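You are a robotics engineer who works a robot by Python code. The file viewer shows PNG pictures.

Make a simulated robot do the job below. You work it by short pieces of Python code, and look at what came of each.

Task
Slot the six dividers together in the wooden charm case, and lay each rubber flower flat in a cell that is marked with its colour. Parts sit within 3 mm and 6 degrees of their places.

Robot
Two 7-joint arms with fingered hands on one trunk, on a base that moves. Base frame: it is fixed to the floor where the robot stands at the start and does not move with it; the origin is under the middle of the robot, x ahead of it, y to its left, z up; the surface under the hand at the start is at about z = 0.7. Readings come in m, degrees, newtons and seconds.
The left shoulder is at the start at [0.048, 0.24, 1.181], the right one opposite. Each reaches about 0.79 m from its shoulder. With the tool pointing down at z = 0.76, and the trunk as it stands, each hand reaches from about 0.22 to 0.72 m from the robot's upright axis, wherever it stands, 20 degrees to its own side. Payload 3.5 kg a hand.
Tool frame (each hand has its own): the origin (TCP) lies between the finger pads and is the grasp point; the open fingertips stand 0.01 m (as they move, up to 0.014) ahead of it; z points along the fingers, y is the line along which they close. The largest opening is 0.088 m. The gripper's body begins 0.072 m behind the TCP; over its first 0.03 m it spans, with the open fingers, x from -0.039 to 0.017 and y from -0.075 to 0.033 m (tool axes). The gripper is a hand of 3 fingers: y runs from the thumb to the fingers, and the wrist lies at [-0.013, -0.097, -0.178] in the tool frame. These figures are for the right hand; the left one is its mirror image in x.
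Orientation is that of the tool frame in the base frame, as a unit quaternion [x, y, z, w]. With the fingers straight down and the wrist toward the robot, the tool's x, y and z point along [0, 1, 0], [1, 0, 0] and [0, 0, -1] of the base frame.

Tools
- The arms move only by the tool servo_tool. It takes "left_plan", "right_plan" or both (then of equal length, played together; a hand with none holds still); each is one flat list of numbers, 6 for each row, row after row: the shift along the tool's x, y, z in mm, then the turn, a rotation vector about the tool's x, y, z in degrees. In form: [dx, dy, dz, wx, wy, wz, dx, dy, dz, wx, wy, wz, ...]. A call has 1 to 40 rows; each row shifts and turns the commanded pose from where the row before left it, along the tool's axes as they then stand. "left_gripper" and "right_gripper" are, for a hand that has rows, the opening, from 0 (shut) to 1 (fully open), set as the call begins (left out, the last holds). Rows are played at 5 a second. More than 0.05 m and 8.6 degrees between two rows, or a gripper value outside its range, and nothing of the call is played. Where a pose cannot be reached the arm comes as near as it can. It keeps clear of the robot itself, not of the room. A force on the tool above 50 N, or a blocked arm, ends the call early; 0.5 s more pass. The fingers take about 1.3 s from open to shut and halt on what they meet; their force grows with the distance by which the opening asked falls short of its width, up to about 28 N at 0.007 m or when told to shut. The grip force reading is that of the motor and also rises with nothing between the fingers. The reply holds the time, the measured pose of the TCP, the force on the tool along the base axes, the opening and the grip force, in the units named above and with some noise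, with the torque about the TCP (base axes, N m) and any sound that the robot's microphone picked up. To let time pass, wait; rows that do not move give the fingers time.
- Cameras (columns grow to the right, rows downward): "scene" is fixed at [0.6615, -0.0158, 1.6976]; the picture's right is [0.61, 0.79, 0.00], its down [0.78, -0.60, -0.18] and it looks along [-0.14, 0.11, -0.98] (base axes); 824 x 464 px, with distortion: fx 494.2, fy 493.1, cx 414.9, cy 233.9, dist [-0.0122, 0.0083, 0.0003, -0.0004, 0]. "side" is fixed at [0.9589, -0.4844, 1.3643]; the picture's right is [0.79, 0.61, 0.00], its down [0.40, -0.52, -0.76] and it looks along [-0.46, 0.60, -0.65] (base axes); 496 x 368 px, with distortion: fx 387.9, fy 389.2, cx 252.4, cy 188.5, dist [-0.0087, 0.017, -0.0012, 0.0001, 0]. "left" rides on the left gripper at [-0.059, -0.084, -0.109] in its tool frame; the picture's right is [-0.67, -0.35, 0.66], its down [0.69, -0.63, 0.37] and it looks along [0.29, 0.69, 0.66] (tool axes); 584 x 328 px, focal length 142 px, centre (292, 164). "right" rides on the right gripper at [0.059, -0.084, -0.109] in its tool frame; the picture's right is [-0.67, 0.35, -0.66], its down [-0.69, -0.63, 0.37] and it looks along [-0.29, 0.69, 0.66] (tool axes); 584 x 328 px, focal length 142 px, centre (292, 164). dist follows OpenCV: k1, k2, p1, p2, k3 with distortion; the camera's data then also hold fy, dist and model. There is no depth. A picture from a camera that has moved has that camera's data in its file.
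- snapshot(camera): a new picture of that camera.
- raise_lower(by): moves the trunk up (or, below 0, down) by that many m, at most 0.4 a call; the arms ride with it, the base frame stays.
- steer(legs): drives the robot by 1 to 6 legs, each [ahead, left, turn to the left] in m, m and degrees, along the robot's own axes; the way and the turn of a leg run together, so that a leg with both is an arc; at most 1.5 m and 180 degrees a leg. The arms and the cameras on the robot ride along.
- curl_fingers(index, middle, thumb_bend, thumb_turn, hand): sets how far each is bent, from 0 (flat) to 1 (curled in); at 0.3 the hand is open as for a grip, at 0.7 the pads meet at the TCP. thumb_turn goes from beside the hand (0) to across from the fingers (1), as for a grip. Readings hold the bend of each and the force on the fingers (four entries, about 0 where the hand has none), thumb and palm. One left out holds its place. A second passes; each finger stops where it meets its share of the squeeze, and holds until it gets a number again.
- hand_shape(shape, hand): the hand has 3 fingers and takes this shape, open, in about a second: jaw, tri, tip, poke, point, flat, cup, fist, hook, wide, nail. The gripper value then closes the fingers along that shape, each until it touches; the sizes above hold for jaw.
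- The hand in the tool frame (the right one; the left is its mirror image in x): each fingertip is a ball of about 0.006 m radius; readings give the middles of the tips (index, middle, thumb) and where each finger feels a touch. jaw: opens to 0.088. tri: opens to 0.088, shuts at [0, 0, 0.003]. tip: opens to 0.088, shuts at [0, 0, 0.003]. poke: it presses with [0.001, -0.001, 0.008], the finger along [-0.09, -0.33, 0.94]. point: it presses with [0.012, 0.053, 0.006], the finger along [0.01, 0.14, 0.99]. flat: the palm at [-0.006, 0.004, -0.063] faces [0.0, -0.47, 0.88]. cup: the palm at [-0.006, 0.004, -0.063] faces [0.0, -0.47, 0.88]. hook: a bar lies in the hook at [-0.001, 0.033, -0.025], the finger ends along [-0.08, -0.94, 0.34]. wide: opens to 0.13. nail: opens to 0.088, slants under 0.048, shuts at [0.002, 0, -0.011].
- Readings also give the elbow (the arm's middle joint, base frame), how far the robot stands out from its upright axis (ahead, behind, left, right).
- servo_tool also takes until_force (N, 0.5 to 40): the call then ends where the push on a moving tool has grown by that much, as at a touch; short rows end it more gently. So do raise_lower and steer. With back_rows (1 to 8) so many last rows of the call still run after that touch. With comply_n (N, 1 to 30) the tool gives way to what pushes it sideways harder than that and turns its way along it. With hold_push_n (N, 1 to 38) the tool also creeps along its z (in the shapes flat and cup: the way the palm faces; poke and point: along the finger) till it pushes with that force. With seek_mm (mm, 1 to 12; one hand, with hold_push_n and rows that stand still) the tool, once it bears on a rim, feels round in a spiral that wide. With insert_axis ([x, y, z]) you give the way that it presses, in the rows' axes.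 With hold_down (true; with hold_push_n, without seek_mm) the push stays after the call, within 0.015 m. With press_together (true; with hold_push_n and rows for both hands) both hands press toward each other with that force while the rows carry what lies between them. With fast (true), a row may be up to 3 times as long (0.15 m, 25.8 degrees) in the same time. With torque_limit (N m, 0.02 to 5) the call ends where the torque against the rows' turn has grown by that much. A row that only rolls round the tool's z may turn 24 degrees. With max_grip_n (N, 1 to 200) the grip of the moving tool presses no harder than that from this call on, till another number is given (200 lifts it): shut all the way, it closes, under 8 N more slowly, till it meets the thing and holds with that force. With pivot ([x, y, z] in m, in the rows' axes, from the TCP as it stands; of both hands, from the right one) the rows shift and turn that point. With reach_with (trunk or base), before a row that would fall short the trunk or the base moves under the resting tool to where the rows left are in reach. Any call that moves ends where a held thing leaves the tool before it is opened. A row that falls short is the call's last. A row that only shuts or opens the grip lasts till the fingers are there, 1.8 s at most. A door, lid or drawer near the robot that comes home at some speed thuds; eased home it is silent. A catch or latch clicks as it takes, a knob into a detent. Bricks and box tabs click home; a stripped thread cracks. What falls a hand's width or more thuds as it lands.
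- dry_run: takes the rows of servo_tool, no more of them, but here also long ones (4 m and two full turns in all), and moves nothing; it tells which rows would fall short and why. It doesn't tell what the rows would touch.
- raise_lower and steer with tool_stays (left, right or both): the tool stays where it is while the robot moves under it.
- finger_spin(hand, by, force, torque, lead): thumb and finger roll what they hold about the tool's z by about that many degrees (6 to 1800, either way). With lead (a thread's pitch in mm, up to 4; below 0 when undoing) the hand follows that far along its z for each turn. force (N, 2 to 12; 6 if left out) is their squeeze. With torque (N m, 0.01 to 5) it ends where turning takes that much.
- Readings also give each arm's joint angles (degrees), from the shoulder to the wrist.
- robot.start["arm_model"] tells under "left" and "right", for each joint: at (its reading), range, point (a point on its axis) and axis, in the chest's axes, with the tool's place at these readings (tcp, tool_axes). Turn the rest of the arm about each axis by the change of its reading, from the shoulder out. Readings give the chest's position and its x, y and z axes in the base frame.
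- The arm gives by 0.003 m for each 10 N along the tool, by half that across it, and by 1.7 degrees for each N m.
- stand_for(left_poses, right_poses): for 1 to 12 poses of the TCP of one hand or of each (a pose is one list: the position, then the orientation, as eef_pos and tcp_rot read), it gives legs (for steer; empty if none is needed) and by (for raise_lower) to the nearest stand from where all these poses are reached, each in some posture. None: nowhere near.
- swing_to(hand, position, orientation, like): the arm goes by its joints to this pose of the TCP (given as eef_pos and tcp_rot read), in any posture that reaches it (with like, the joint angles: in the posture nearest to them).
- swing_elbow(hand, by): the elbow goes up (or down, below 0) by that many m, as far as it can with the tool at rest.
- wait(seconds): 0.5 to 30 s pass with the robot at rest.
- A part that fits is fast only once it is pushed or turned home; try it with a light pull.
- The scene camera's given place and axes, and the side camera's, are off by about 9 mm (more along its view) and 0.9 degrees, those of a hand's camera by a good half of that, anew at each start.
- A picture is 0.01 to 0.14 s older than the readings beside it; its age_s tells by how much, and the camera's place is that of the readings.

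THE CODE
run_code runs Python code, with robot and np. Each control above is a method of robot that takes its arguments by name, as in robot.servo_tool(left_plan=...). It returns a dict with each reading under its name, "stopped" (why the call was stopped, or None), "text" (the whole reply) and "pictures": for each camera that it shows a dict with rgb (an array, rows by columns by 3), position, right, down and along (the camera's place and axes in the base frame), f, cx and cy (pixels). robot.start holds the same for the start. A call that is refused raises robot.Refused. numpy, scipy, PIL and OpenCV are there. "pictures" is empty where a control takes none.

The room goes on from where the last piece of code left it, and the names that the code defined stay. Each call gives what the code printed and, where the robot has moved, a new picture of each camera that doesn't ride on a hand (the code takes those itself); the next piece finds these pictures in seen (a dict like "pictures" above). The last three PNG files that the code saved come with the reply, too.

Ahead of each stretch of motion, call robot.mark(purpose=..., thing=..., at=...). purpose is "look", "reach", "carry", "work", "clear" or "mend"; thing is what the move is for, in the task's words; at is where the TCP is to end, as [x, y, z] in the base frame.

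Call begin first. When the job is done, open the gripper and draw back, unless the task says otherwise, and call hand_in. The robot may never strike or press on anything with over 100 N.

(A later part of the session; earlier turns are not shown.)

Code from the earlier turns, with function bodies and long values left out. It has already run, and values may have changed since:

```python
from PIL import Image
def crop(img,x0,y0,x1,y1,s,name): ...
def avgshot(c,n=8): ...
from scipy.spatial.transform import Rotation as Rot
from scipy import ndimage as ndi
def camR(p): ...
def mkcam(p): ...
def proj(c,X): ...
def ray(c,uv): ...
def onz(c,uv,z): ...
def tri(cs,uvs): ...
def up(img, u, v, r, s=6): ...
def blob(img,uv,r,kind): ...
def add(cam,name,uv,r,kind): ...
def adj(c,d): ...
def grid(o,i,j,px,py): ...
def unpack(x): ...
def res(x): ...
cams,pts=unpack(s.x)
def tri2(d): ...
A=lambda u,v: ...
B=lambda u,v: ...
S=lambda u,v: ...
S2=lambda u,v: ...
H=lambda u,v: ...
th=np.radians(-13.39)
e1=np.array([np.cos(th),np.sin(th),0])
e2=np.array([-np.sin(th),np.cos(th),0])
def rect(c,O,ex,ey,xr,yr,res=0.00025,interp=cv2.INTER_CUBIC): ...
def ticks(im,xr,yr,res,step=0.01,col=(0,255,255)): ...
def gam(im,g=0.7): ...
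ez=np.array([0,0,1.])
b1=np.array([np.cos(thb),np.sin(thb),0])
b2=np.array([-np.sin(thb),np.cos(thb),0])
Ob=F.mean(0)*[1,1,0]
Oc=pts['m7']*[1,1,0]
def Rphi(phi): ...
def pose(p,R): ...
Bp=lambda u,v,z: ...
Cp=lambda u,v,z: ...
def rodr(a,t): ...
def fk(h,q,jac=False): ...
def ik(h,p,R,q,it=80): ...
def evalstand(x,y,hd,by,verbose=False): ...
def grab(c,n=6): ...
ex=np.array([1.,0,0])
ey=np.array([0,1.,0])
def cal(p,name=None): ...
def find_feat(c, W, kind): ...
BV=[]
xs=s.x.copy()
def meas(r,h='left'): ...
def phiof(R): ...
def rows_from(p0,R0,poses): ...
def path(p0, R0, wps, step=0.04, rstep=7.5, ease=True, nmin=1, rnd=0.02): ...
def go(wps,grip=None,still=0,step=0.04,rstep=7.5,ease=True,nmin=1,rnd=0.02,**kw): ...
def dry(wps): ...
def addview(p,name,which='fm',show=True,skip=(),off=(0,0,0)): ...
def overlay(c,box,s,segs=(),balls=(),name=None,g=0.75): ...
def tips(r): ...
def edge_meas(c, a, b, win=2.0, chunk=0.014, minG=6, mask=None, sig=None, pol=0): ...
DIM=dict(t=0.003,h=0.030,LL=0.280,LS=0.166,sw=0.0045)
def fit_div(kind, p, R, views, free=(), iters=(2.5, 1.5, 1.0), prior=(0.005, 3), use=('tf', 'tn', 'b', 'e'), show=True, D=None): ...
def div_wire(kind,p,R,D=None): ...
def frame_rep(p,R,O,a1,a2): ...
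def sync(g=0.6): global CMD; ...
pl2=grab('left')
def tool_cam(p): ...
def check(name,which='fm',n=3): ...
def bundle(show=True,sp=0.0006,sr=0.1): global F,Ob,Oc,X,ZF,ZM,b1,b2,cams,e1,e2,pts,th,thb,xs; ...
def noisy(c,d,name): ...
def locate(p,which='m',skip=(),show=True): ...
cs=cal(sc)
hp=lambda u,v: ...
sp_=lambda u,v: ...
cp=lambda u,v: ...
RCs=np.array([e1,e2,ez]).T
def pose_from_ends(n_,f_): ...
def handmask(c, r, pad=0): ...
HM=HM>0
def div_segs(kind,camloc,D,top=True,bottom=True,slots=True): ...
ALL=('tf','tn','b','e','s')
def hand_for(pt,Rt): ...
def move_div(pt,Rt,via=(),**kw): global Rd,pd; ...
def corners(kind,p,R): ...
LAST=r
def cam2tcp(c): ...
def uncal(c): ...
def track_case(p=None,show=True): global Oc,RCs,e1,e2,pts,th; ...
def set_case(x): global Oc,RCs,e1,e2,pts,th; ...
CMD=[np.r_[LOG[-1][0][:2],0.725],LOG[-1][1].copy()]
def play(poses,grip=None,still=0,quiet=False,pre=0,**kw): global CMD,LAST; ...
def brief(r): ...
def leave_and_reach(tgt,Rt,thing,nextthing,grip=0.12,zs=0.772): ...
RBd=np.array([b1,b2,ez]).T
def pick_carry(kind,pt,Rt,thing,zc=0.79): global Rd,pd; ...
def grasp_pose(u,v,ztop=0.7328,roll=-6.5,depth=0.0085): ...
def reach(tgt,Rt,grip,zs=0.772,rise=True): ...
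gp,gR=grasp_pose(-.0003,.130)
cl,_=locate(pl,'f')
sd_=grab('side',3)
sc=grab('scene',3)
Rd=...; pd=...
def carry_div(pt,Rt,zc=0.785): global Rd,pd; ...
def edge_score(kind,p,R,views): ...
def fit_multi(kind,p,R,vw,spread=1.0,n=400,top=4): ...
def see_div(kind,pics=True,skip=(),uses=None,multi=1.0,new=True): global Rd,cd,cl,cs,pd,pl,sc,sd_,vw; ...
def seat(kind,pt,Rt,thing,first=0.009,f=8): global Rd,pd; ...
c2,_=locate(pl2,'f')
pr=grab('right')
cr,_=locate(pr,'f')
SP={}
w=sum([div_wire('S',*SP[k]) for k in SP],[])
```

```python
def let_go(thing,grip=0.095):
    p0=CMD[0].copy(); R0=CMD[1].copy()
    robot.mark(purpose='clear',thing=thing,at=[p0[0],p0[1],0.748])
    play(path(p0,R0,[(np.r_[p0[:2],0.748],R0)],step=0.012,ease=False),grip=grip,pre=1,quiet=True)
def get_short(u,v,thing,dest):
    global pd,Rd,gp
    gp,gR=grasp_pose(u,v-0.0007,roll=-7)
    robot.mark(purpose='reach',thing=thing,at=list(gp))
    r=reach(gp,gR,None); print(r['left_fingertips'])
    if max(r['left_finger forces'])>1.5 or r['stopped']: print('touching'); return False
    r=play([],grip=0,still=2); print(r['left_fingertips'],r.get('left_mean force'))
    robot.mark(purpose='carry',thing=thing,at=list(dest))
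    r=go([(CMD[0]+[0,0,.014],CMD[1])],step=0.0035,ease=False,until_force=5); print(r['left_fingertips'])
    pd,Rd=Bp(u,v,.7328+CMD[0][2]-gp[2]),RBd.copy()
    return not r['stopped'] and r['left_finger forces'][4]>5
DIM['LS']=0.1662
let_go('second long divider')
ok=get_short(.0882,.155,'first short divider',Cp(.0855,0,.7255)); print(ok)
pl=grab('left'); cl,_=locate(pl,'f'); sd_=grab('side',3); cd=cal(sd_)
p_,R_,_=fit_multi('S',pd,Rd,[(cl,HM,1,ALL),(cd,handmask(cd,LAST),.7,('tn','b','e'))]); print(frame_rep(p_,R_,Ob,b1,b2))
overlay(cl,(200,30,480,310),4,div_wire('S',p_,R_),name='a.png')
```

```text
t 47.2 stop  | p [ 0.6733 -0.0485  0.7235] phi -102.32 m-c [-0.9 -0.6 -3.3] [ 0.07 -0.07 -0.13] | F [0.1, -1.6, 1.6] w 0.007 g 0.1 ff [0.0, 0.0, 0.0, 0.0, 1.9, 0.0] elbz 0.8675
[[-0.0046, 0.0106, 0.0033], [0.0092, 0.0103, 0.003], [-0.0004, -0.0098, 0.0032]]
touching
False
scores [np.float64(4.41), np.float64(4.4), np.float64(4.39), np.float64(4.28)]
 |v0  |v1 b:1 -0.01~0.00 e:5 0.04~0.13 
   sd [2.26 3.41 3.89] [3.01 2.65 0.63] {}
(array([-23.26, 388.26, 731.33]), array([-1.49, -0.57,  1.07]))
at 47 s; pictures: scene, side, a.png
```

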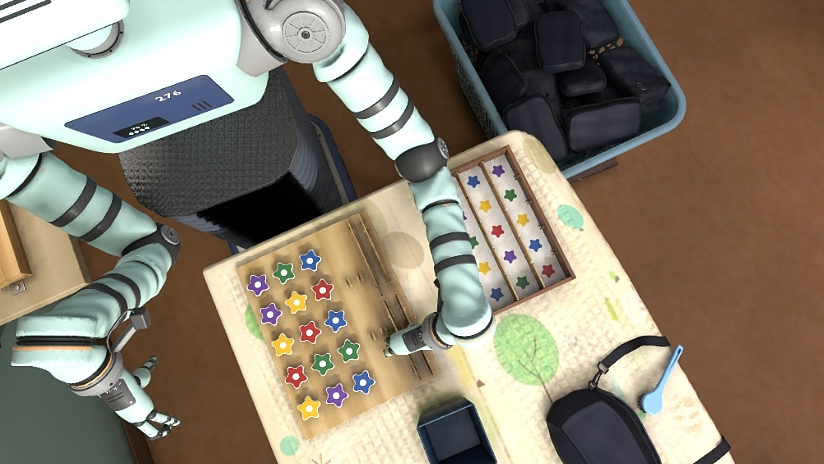

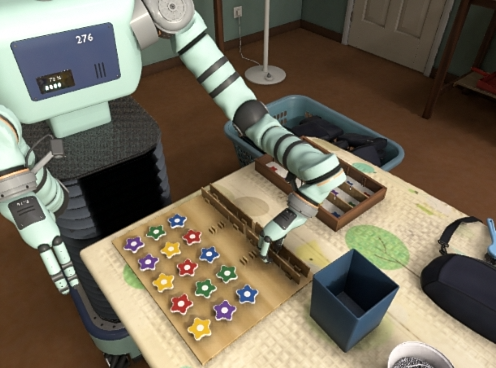

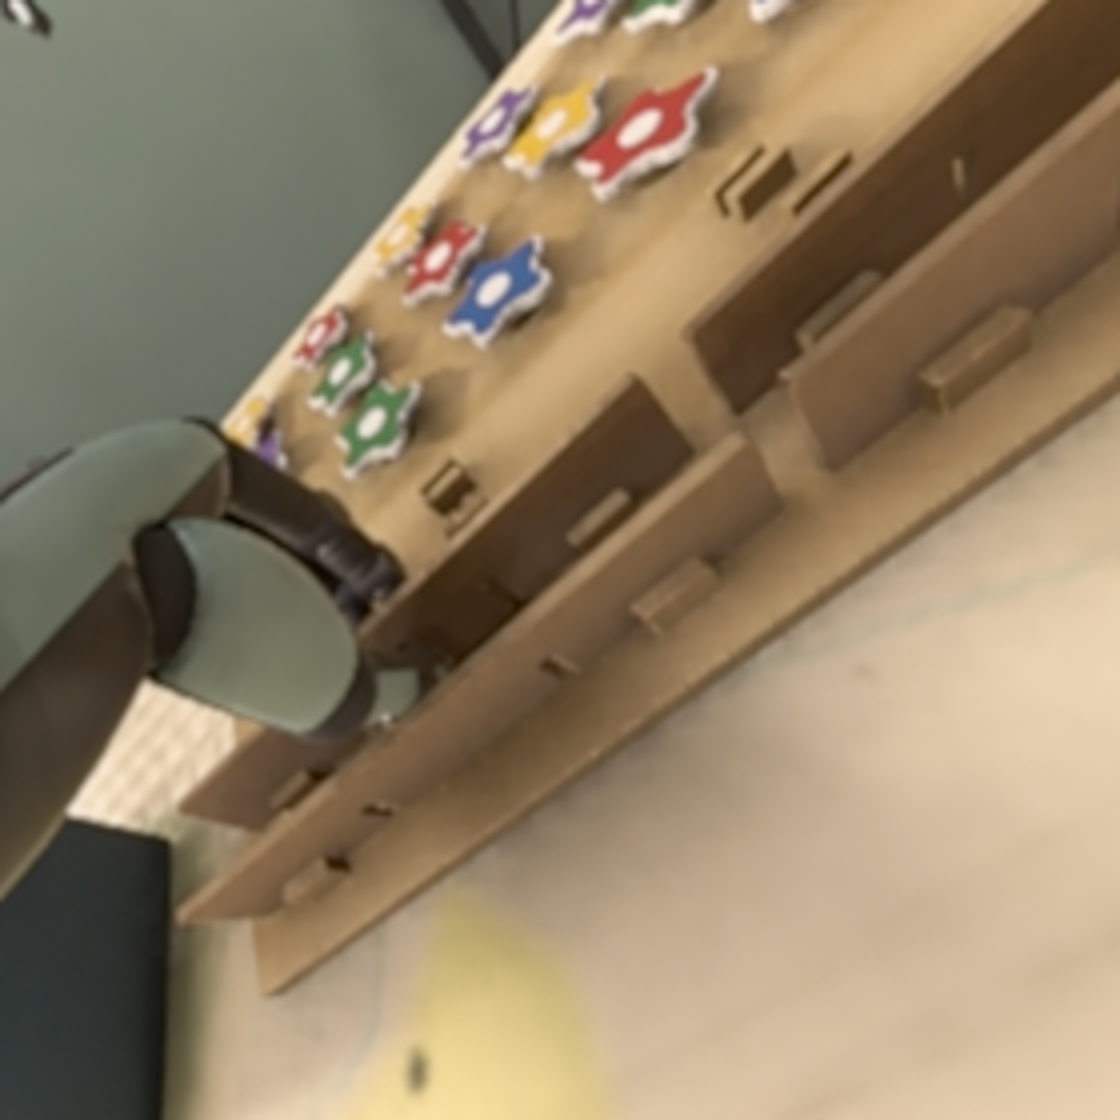

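```python
print('picture tcp',cam2tcp(mkcam(pl))[0]-CMD[0])
CMD[0][2]-=0.002; gp=CMD[0].copy()
r=play([],grip=0,still=2); print(r['left_fingertips'],r.get('left_mean force'))
robot.mark(purpose='carry',thing='first short divider',at=list(Cp(.0855,0,.7255)))
r=go([(CMD[0]+[0,0,.014],CMD[1])],step=0.0035,ease=False,until_force=5); print(r['left_fingertips'])
pd,Rd=Bp(.0882,.155,.7328+CMD[0][2]-gp[2]),RBd.copy()
pl=grab('left'); cl,_=locate(pl,'f'); sd_=grab('side',3); cd=cal(sd_)
p_,R_,_=fit_multi('S',pd,Rd,[(cl,HM,1,ALL),(cd,handmask(cd,LAST),.7,('tn','b','e'))]); print(frame_rep(p_,R_,Ob,b1,b2))
overlay(cl,(200,30,480,310),4,div_wire('S',p_,R_),name='a.png')
```

```text
picture tcp [-0.0007 -0.0008 -0.001 ]
t 48.4 stop  | p [ 0.6741 -0.0482  0.7239] phi -102.31 m-c [-0.1 -0.3 -0.9] [ 0.08  0.04 -0.14] | F [0.4, 1.4, -0.1] w 0.0003 g 27.7 ff [15.6, 8.8, 0.0, 0.1, 26.0, 0.0] elbz 0.8662
[[-0.0044, 0.004, 0.0022], [0.0094, 0.0052, 0.0031], [-0.0003, -0.0048, 0.0026]] [-0.1, 0.21, 0.14]
t 49.5 stop  | p [ 0.6752 -0.048   0.7395] phi -102.31 m-c [ 1.  -0.1  0.7] [ 0.08  0.04 -0.14] | F [-0.1, 0.0, 0.9] w 0.0003 g 28.3 ff [16.1, 9.1, 0.1, 0.0, 25.3, 0.0] elbz 0.8718
[[-0.0042, 0.0043, 0.0031], [0.0094, 0.0052, 0.0031], [-0.0003, -0.0048, 0.0026]]
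locate 1 [ 0.02 -0.01  0.01] [ 0.31  0.25 -0.54] rms px 0.02
scores [np.float64(8.51), np.float64(8.51), np.float64(8.51), np.float64(8.51)]
 |v0 tf:4 0.04~0.09 tn:3 -0.00~0.03 b:6 0.04~0.20 e:4 -0.17~0.22  |v1 tn:4 -0.05~0.03 b:4 0.22~0.12 e:5 -0.23~0.45 
   sd [0.21 0.26 0.24] [0.47 0.24 0.25] {}
(array([ 89.87, 153.91, 748.61]), array([0.58, 0.62, 1.3 ]))
at 50 s; pictures: scene, side, a.png
```

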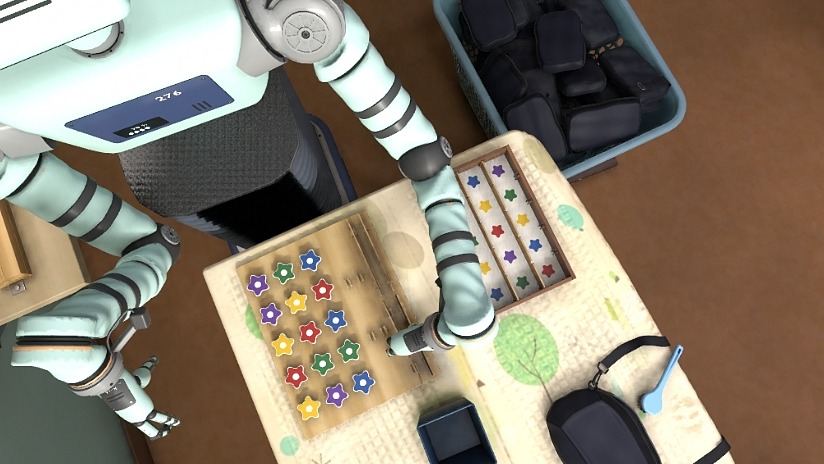

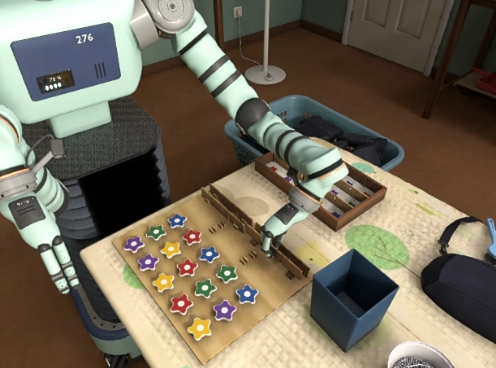

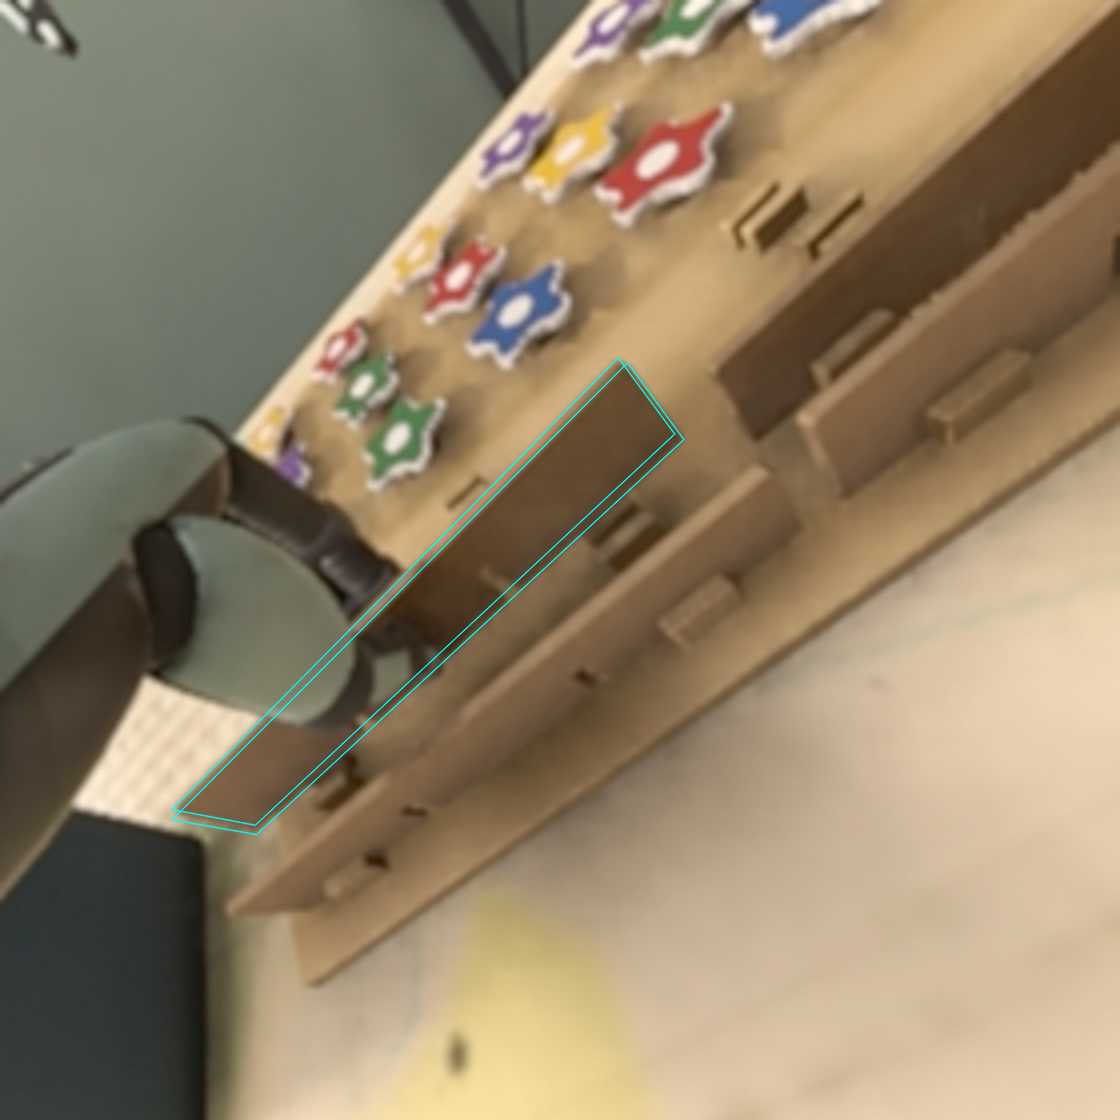

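```python
pd,Rd=p_,R_
RS=lambda:RCs@Rot.from_euler('z',90,degrees=True).as_matrix()
carry_div(Cp(.0855,0,.768),RS(),zc=0.785)
see_div('S',multi=1.3)
```

```text
t 53.2 stop  | p [0.7026 0.2157 0.7563] phi -15.01 m-c [ 1.2  1.8 -1.8] [ 0.07  0.28 -0.31] | F [-0.6, -0.6, -0.5] w 0.0003 g 27.9 ff [16.5, 8.9, 0.0, 0.0, 25.3, 0.0] elbz 0.8305
[[-0.0042, 0.0043, 0.0031], [0.0094, 0.0052, 0.0031], [-0.0002, -0.0037, 0.0017]]
case 8 shift [-0.    0.11] 0.005 rms mm 0.14
locate 3 [ 0.02  0.01 -0.  ] [-2.41  0.74 -0.27] rms px 0.08
scores [np.float64(15.89), np.float64(15.89), np.float64(15.89), np.float64(15.88)]
 |v0 tf:3 -0.11~0.04 tn:5 0.55~0.18 b:5 -0.02~0.11 e:6 0.05~0.09  |v1 tf:3 -0.10~0.02 b:4 0.09~0.15 e:6 -0.35~0.22  |v2 tf:4 0.11~0.53 b:4 -0.06~0.45 
   sd [0.13 0.2  0.18] [0.52 0.17 0.13] {}
top centre [ 86.36   0.35 767.52] roll,pitch,yaw [ 1.39  0.71 -0.03] bottom corners [array([ 85.6, -83.1, 739. ]), array([ 85.7,  83.1, 736.9])]
at 53 s; pictures: scene, side, a.png
```

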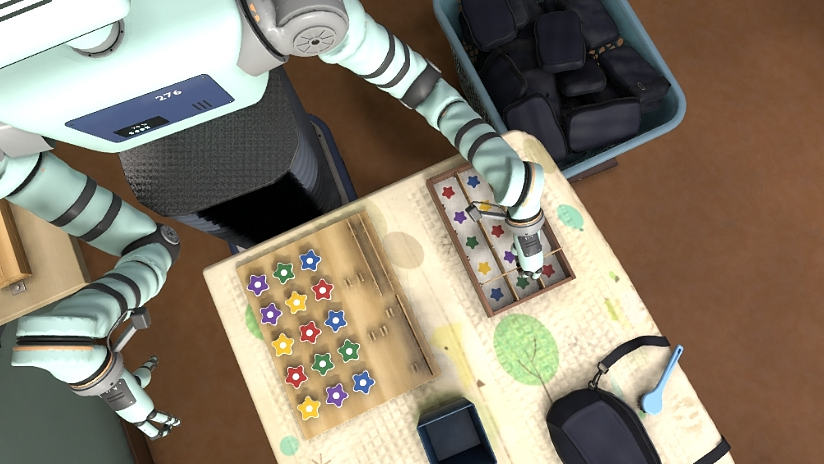

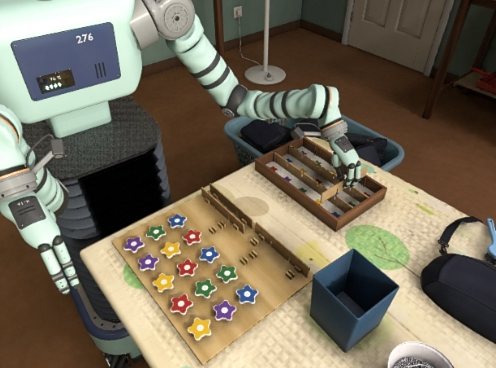

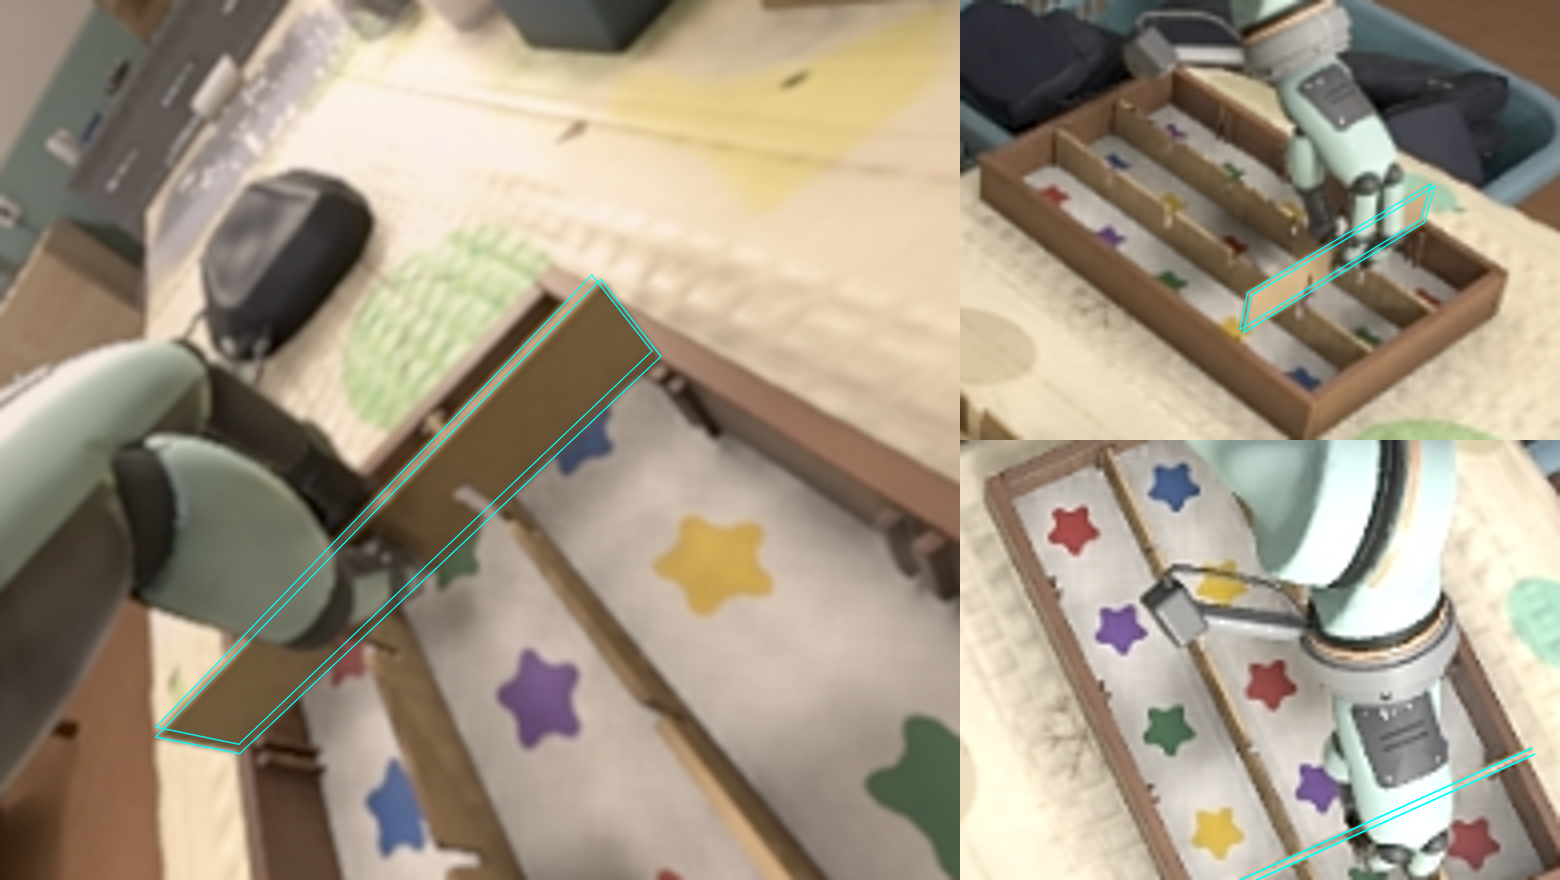

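```python
_ff=find_feat
def find_feat(c,W,kind):
    R=0.012 if kind=='f' else 0.018; rs=0.0004
    corners_=W+np.array([[np.cos(a),np.sin(a),0] for a in np.arange(8)*np.pi/4])*R*.9
    if (((corners_-c['t'])@c['R'][:,2])<0.02).any(): return None
    uv=proj(c,corners_); h,w=c['rgb'].shape[:2]
    if uv.min()<1 or uv[:,0].max()>w-2 or uv[:,1].max()>h-2: return None
    im=rect(c,W,ex,ey,(-R,R+rs/2),(-R-rs/2,R),rs).astype(float); n=im.shape[0]//2
    if kind=='f':
        g=im.min(2); cc=np.median(g[n-5:n+6,n-5:n+6]); bg=np.percentile(g,20)
        if cc-bg<35: return None
        m=g>(cc+bg)/2
    else:
        ch=im/(im.sum(2,keepdims=True)+1); c0=np.median(ch[n-6:n+7,n-6:n+7].reshape(-1,3),0)
        yy,xx=np.mgrid[:im.shape[0],:im.shape[1]]; rr=np.hypot(xx-n,yy-n)*rs
        ring=(rr>0.0145)&(rr<0.017); px=im[ring]; px=px[px.min(1)>=np.percentile(px.min(1),50)]
        bgc=np.median(px,0); fg=np.median(im[n-6:n+7,n-6:n+7].reshape(-1,3),0)
        if np.linalg.norm(bgc/bgc.sum()-fg/fg.sum())<0.06: return None
        # unmix with free brightness
        Mx=np.linalg.pinv(np.array([fg,bgc]).T); ab=im@Mx.T; al=ab[...,0]/np.maximum(ab.sum(2),1e-3)
        m=al>0.5
    lab,_=ndi.label(m); l=lab[n,n]
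    if l==0: return None
    mm=ndi.binary_fill_holes(lab==l); a=mm.sum()*rs*rs*1e6
    if mm[0].any() or mm[-1].any() or mm[:,0].any() or mm[:,-1].any(): return None
    if kind=='f' and not 95<a<165: return None
    if kind=='m' and not 330<a<470: return None
    yy,xx=np.nonzero(mm); ev=np.linalg.eigvalsh(np.cov(xx,yy))
    if ev[1]/ev[0]>(1.35 if kind=='f' else 1.09): return None
    Wn=W+ex*(xx.mean()-n)*rs-ey*(yy.mean()-n)*rs
    return proj(c,Wn)[0],Wn,a
for nm,c in (('hand',cl),('scene',cs),('side',cd)):
    for n,W in pts.items():
        if n[0]=='m':
            f=find_feat(c,W,'m')
            if f is not None: print(nm,n,np.round(RCs.T@(f[1]-W)*1e3,2)[:2],round(f[2]))
def addcaseview(p):
    nb=len(BV); addview(p,'left',which='m')
    if len(BV)>nb:
        c=BV[-1]['c']; Rz=Rot.from_euler('z',xs[27]-th).as_matrix()
        c['R']=Rz@c['R']; c['t']=Rz@(c['t']-Oc)+np.r_[xs[24:26],0]
```

```text
hand m6 [-0.12 -0.23] 415
hand m7 [0.03 0.09] 428
hand m9 [-0.03 -0.18] 405
hand m10 [-0.01 -0.23] 390
scene m0 [ 0.14 -0.11] 415
scene m1 [ 0.19 -0.29] 407
scene m3 [ 0.18 -0.15] 406
scene m4 [ 0.47 -0.13] 399
scene m6 [-0.04 -0.12] 421
scene m7 [ 0.02 -0.16] 432
scene m9 [ 0.   -0.22] 406
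scene m12 [-0.29 -0.15] 421
scene m14 [-0.37 -0.41] 416
at 53 s; pictures: none, as the robot has not moved
```

```python
def addview(p,name,which='fm',show=True,skip=(),off=(0,0,0)):
    c=cal(p,name); cf=locate(p,which,show=False)[0] if name=='left' else c; o={}
    for n,W in pts.items():
        if n[0] not in which or n in skip: continue
        f=find_feat(cf,W+np.array(off),n[0])
        if f is not None: f=find_feat(cf,f[1],n[0])
        if f is not None: o[n]=f[0]
    if show: print(name,list(o))
    if len(o)>=3: BV.append(dict(name=name,c=mkcam(p),o=o))
addcaseview(pl)
old=(Oc.copy(),th)
bundle(sp=0.0008)
RBd=np.array([b1,b2,ez]).T; set_case([xs[24],xs[25],xs[27]])
track_case(sc); pd=pd+(Oc-old[0])
see_div('S',multi=1.0,new=False)
```

```text
left ['m6', 'm7', 'm9', 'm10']
scene [ 0.1832 -0.2263 -0.0581] [11.1843  7.2458 14.8539]
side [-0.8069  0.0181 -0.2716] [-0.4139 -0.5933 -5.4324]
left [-0.1727  0.0059 -0.0938] [-4.004   0.4245  0.4977]
right [-0.3066  0.0448 -0.1572] [-0.4542 -5.2303  2.1256]
case [0.6203 0.2345 0.7029] -13.479503866824547 pitch 0.057008841034260155 sd [0.7526 0.5703 2.3862 2.1379 0.0312 2.3503]
board [ 0.5553 -0.1805  0.    ] -12.28482121529666 0.7176261865194512 0.0640482737256354
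2 left [ 0.03 -0.04 -0.  ] [0.32 0.11 0.1 ]
3 right [-0.03  0.02 -0.04] [-0.26  0.27 -0.09]
4 left [-0.02  0.03 -0.04] [ 0.26 -0.24 -1.18]
5 right [-0.    0.   -0.04] [-0.11 -0.8   0.25]
6 left [-0.02  0.01  0.14] [-0.12  0.02 -0.17]
7 right [ 0.01 -0.    0.07] [ 0.66  0.47 -0.13]
8 left [ 0.01  0.01 -0.02] [0.13 0.49 0.13]
9 left [-0.03  0.01 -0.02] [-0.46 -0.01  1.11]
10 left [-0.02  0.01 -0.05] [-0.52 -0.11  1.08]
11 left [ 0.22 -0.05  0.01] [ 1.09 -1.81 -0.32]
12 left [-0.   -0.02  0.07] [-1.55  0.5  -0.42]
case 9 shift [-0.5  0.2] 0.033 rms mm 0.2
case 9 shift [-0.01 -0.01] 0.003 rms mm 0.19
locate 4 [ 0.   -0.02  0.06] [-1.53  0.28 -0.46] rms px 0.09
scores [np.float64(16.0), np.float64(16.0), np.float64(15.99), np.float64(15.98)]
 |v0 tf:3 -0.10~0.06 tn:5 0.57~0.19 b:5 -0.01~0.15 e:6 0.05~0.08  |v1 tf:3 -0.08~0.03 b:4 0.13~0.15 e:6 -0.37~0.22  |v2 tf:4 0.09~0.53 b:4 -0.06~0.45 
   sd [0.12 0.19 0.17] [0.5  0.16 0.13] {}
top centre [ 86.29   0.68 768.45] roll,pitch,yaw [ 1.33  0.77 -0.01] bottom corners [array([ 85.6, -82.8, 740. ]), array([ 85.6,  83.4, 737.7])]
at 53 s; pictures: a.png
```

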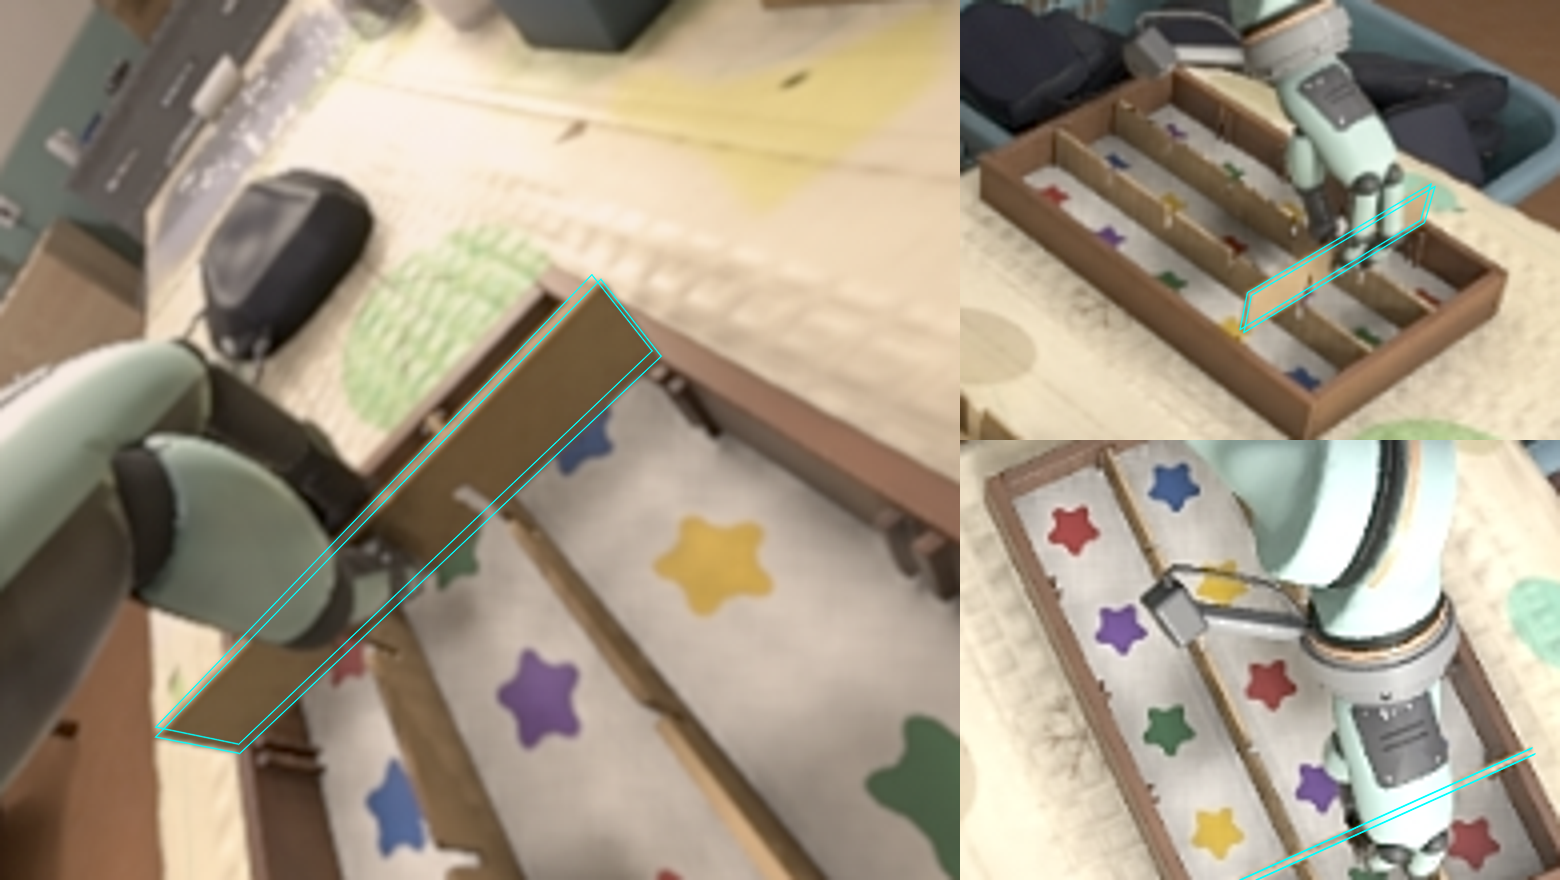

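```python
ZT=lambda:ZM+0.0298
move_div(Cp(.0856,0,ZT()+.0322),RS(),nmin=2,still=2); print(LAST['left_fingertips'])
see_div('S',multi=.6)
xr=(-.15,.15); yr=(-.095,.095)
Image.fromarray(np.vstack([ticks(gam(rect(c,Oc+ez*ZT(),e1,e2,xr,yr,.00022)),xr,yr,.00022,step=.0095) for c in [cl,cs]])).save('b.png')
```

```text
t 54.0 stop  | p [0.7008 0.2151 0.7526] phi -15.01 m-c [-0.   1.6 -2. ] [ 0.01  0.32 -0.21] | F [-0.1, 0.7, 0.3] w 0.0003 g 27.3 ff [16.5, 8.9, 0.0, 0.0, 25.5, 0.1] elbz 0.8288
[[-0.0042, 0.0043, 0.0031], [0.0094, 0.0052, 0.0031], [-0.0002, -0.0037, 0.0017]]
case 10 shift [-0.01 -0.03] -0.026 rms mm 0.2
locate 4 [-0.01 -0.04  0.03] [-0.61  0.11 -0.75] rms px 0.10
scores [np.float64(15.9), np.float64(15.9), np.float64(15.89), np.float64(15.82)]
 |v0 tf:3 -0.58~0.01 tn:5 0.07~0.06 b:6 -0.00~0.12 e:6 0.03~0.15  |v1 tf:3 -0.44~0.20 b:4 0.06~0.30 e:6 -0.28~0.13  |v2 tf:4 0.11~0.22 b:4 0.15~0.38 
   sd [0.13 0.2  0.19] [0.44 0.16 0.12] {}
top centre [ 84.82  -0.64 765.89] roll,pitch,yaw [-0.93 -0.3   0.03] bottom corners [array([ 85.3, -83.6, 735.9]), array([ 85.2,  82.6, 736.7])]
at 54 s; pictures: scene, side, a.png, b.png
```

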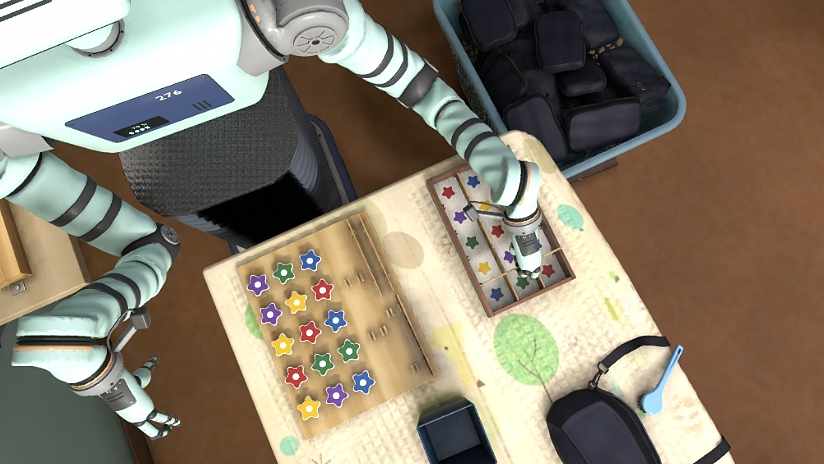

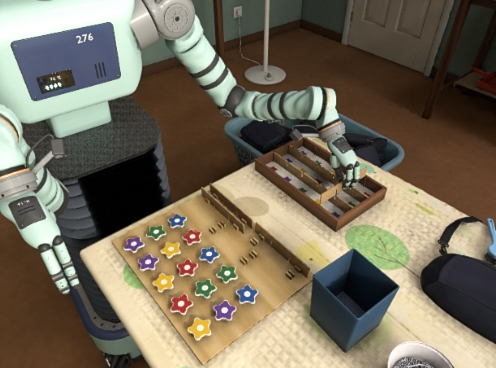

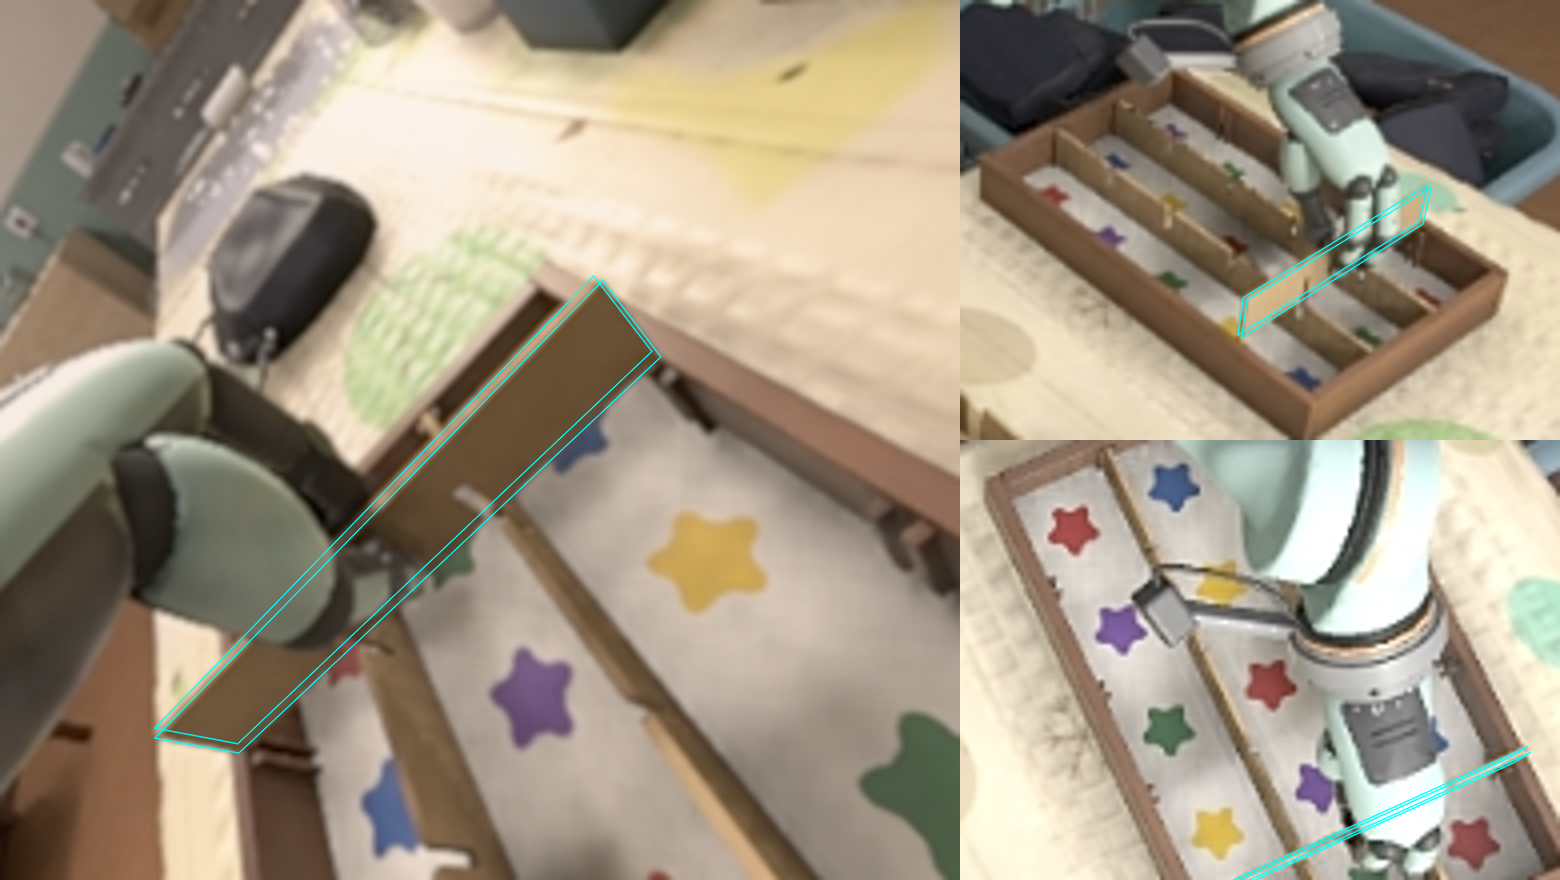

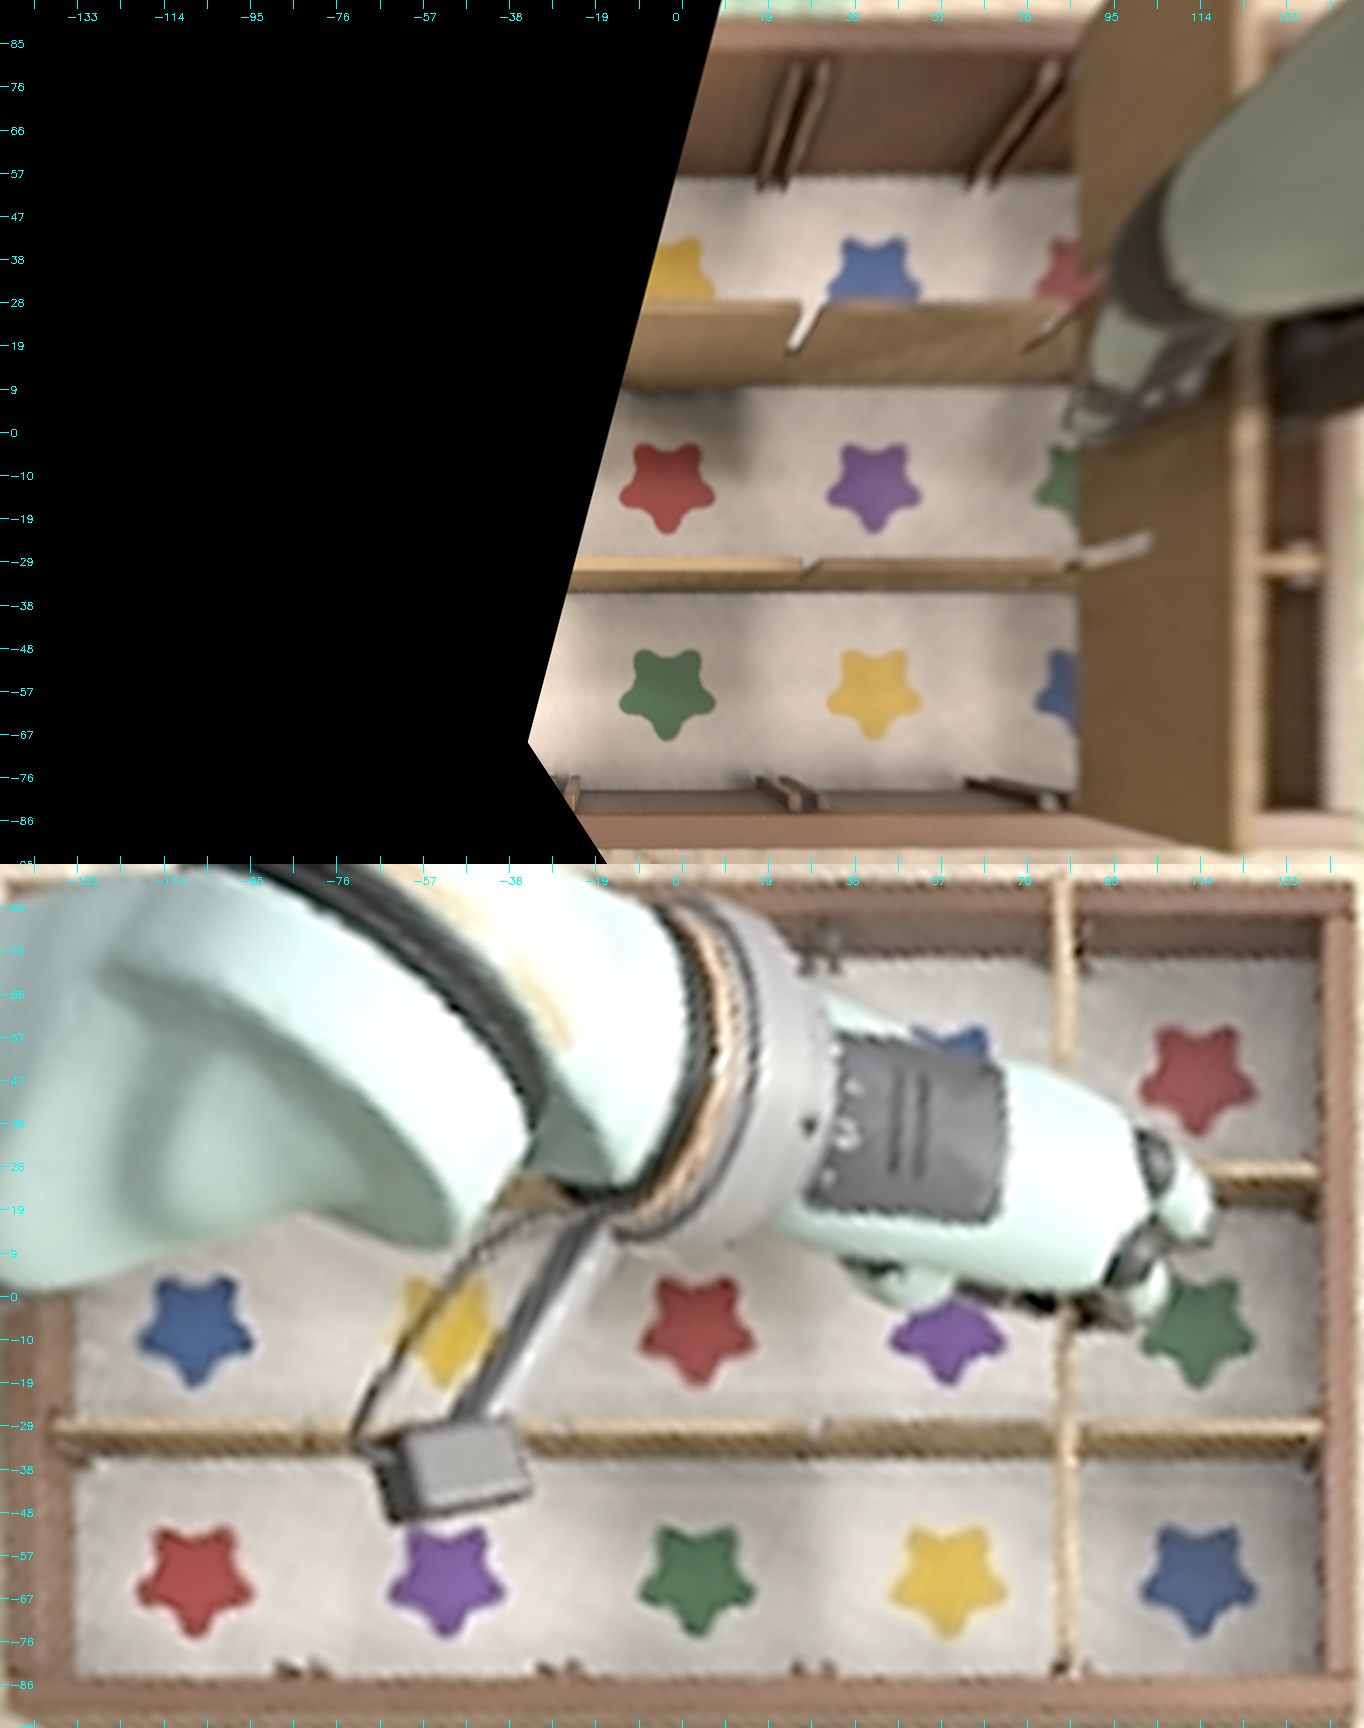

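```python
def blend(pt,Rt,g=0.6):
    global pd,Rd
    pd=pt+g*(pd-pt); Rd=Rot.from_rotvec(g*Rot.from_matrix(Rd@Rt.T).as_rotvec()).as_matrix()@Rt
def seat(kind,pt,Rt,thing,first=0.010,f=8):
    global pd,Rd
    robot.mark(purpose='work',thing=thing,at=[CMD[0][0],CMD[0][1],CMD[0][2]-0.032])
    r=move_div(np.r_[pt[:2],pd[2]-first],Rt,nmin=4,until_force=4)
    if r['stopped']: see_div(kind,multi=.6); return False
    zexp=pd[2]; see_div(kind,multi=.5)
    pit=Rot.from_matrix(Rt.T@Rd).as_euler('xyz',degrees=True)
    if abs(pit[1])>1.0 or abs(pd[2]-zexp)>0.002: print('not level'); return False
    dz=pd[2]-ZT()+0.004; z0=CMD[0][2]; zd=pd[2]
    r=go([(CMD[0]+[0,0,-dz],CMD[1])],step=0.004,ease=False,until_force=f)
    pd=np.r_[pt[:2],max(ZT(),zd-(z0-meas(r)[0][2])-0.001)]; Rd=Rt.copy()
    return True
blend(Cp(.0856,0,ZT()+.0322),RS(),.7)
if seat('S',Cp(.0858,0,ZT()),RS(),'first short divider'): see_div('S',multi=.6)
```

```text
t 55.3 stop  | p [0.7016 0.214  0.7443] phi -14.82 m-c [ 0.1  0.2 -0.3] [-0.05  0.14 -0.04] | F [-0.6, 0.4, 0.9] w 0.0003 g 28.2 ff [17.3, 8.3, 0.0, 0.0, 25.3, 0.0] elbz 0.8248
case 8 shift [-0.03  0.06] 0.023 rms mm 0.17
locate 4 [-0.   -0.    0.01] [-0.53 -0.09  0.56] rms px 0.04
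scores [np.float64(13.92), np.float64(13.68), np.float64(13.68), np.float64(13.26)]
 |v0 tf:2 -0.35~0.49 tn:4 -0.01~0.60 b:3 0.05~1.19 e:6 -0.05~0.34  |v1 tf:3 -0.05~0.24 b:3 -0.08~0.30 e:6 -0.25~0.16  |v2 tf:4 0.01~0.41 b:4 -0.27~0.37 
   sd [0.17 0.22 0.24] [0.58 0.25 0.14] {}
top centre [ 85.4    0.22 758.7 ] roll,pitch,yaw [0.76 1.91 0.05] bottom corners [array([ 85.1, -83.8, 731.9]), array([ 84.9,  82.3, 726.3])]
not level
at 55 s; pictures: scene, side, a.png
```

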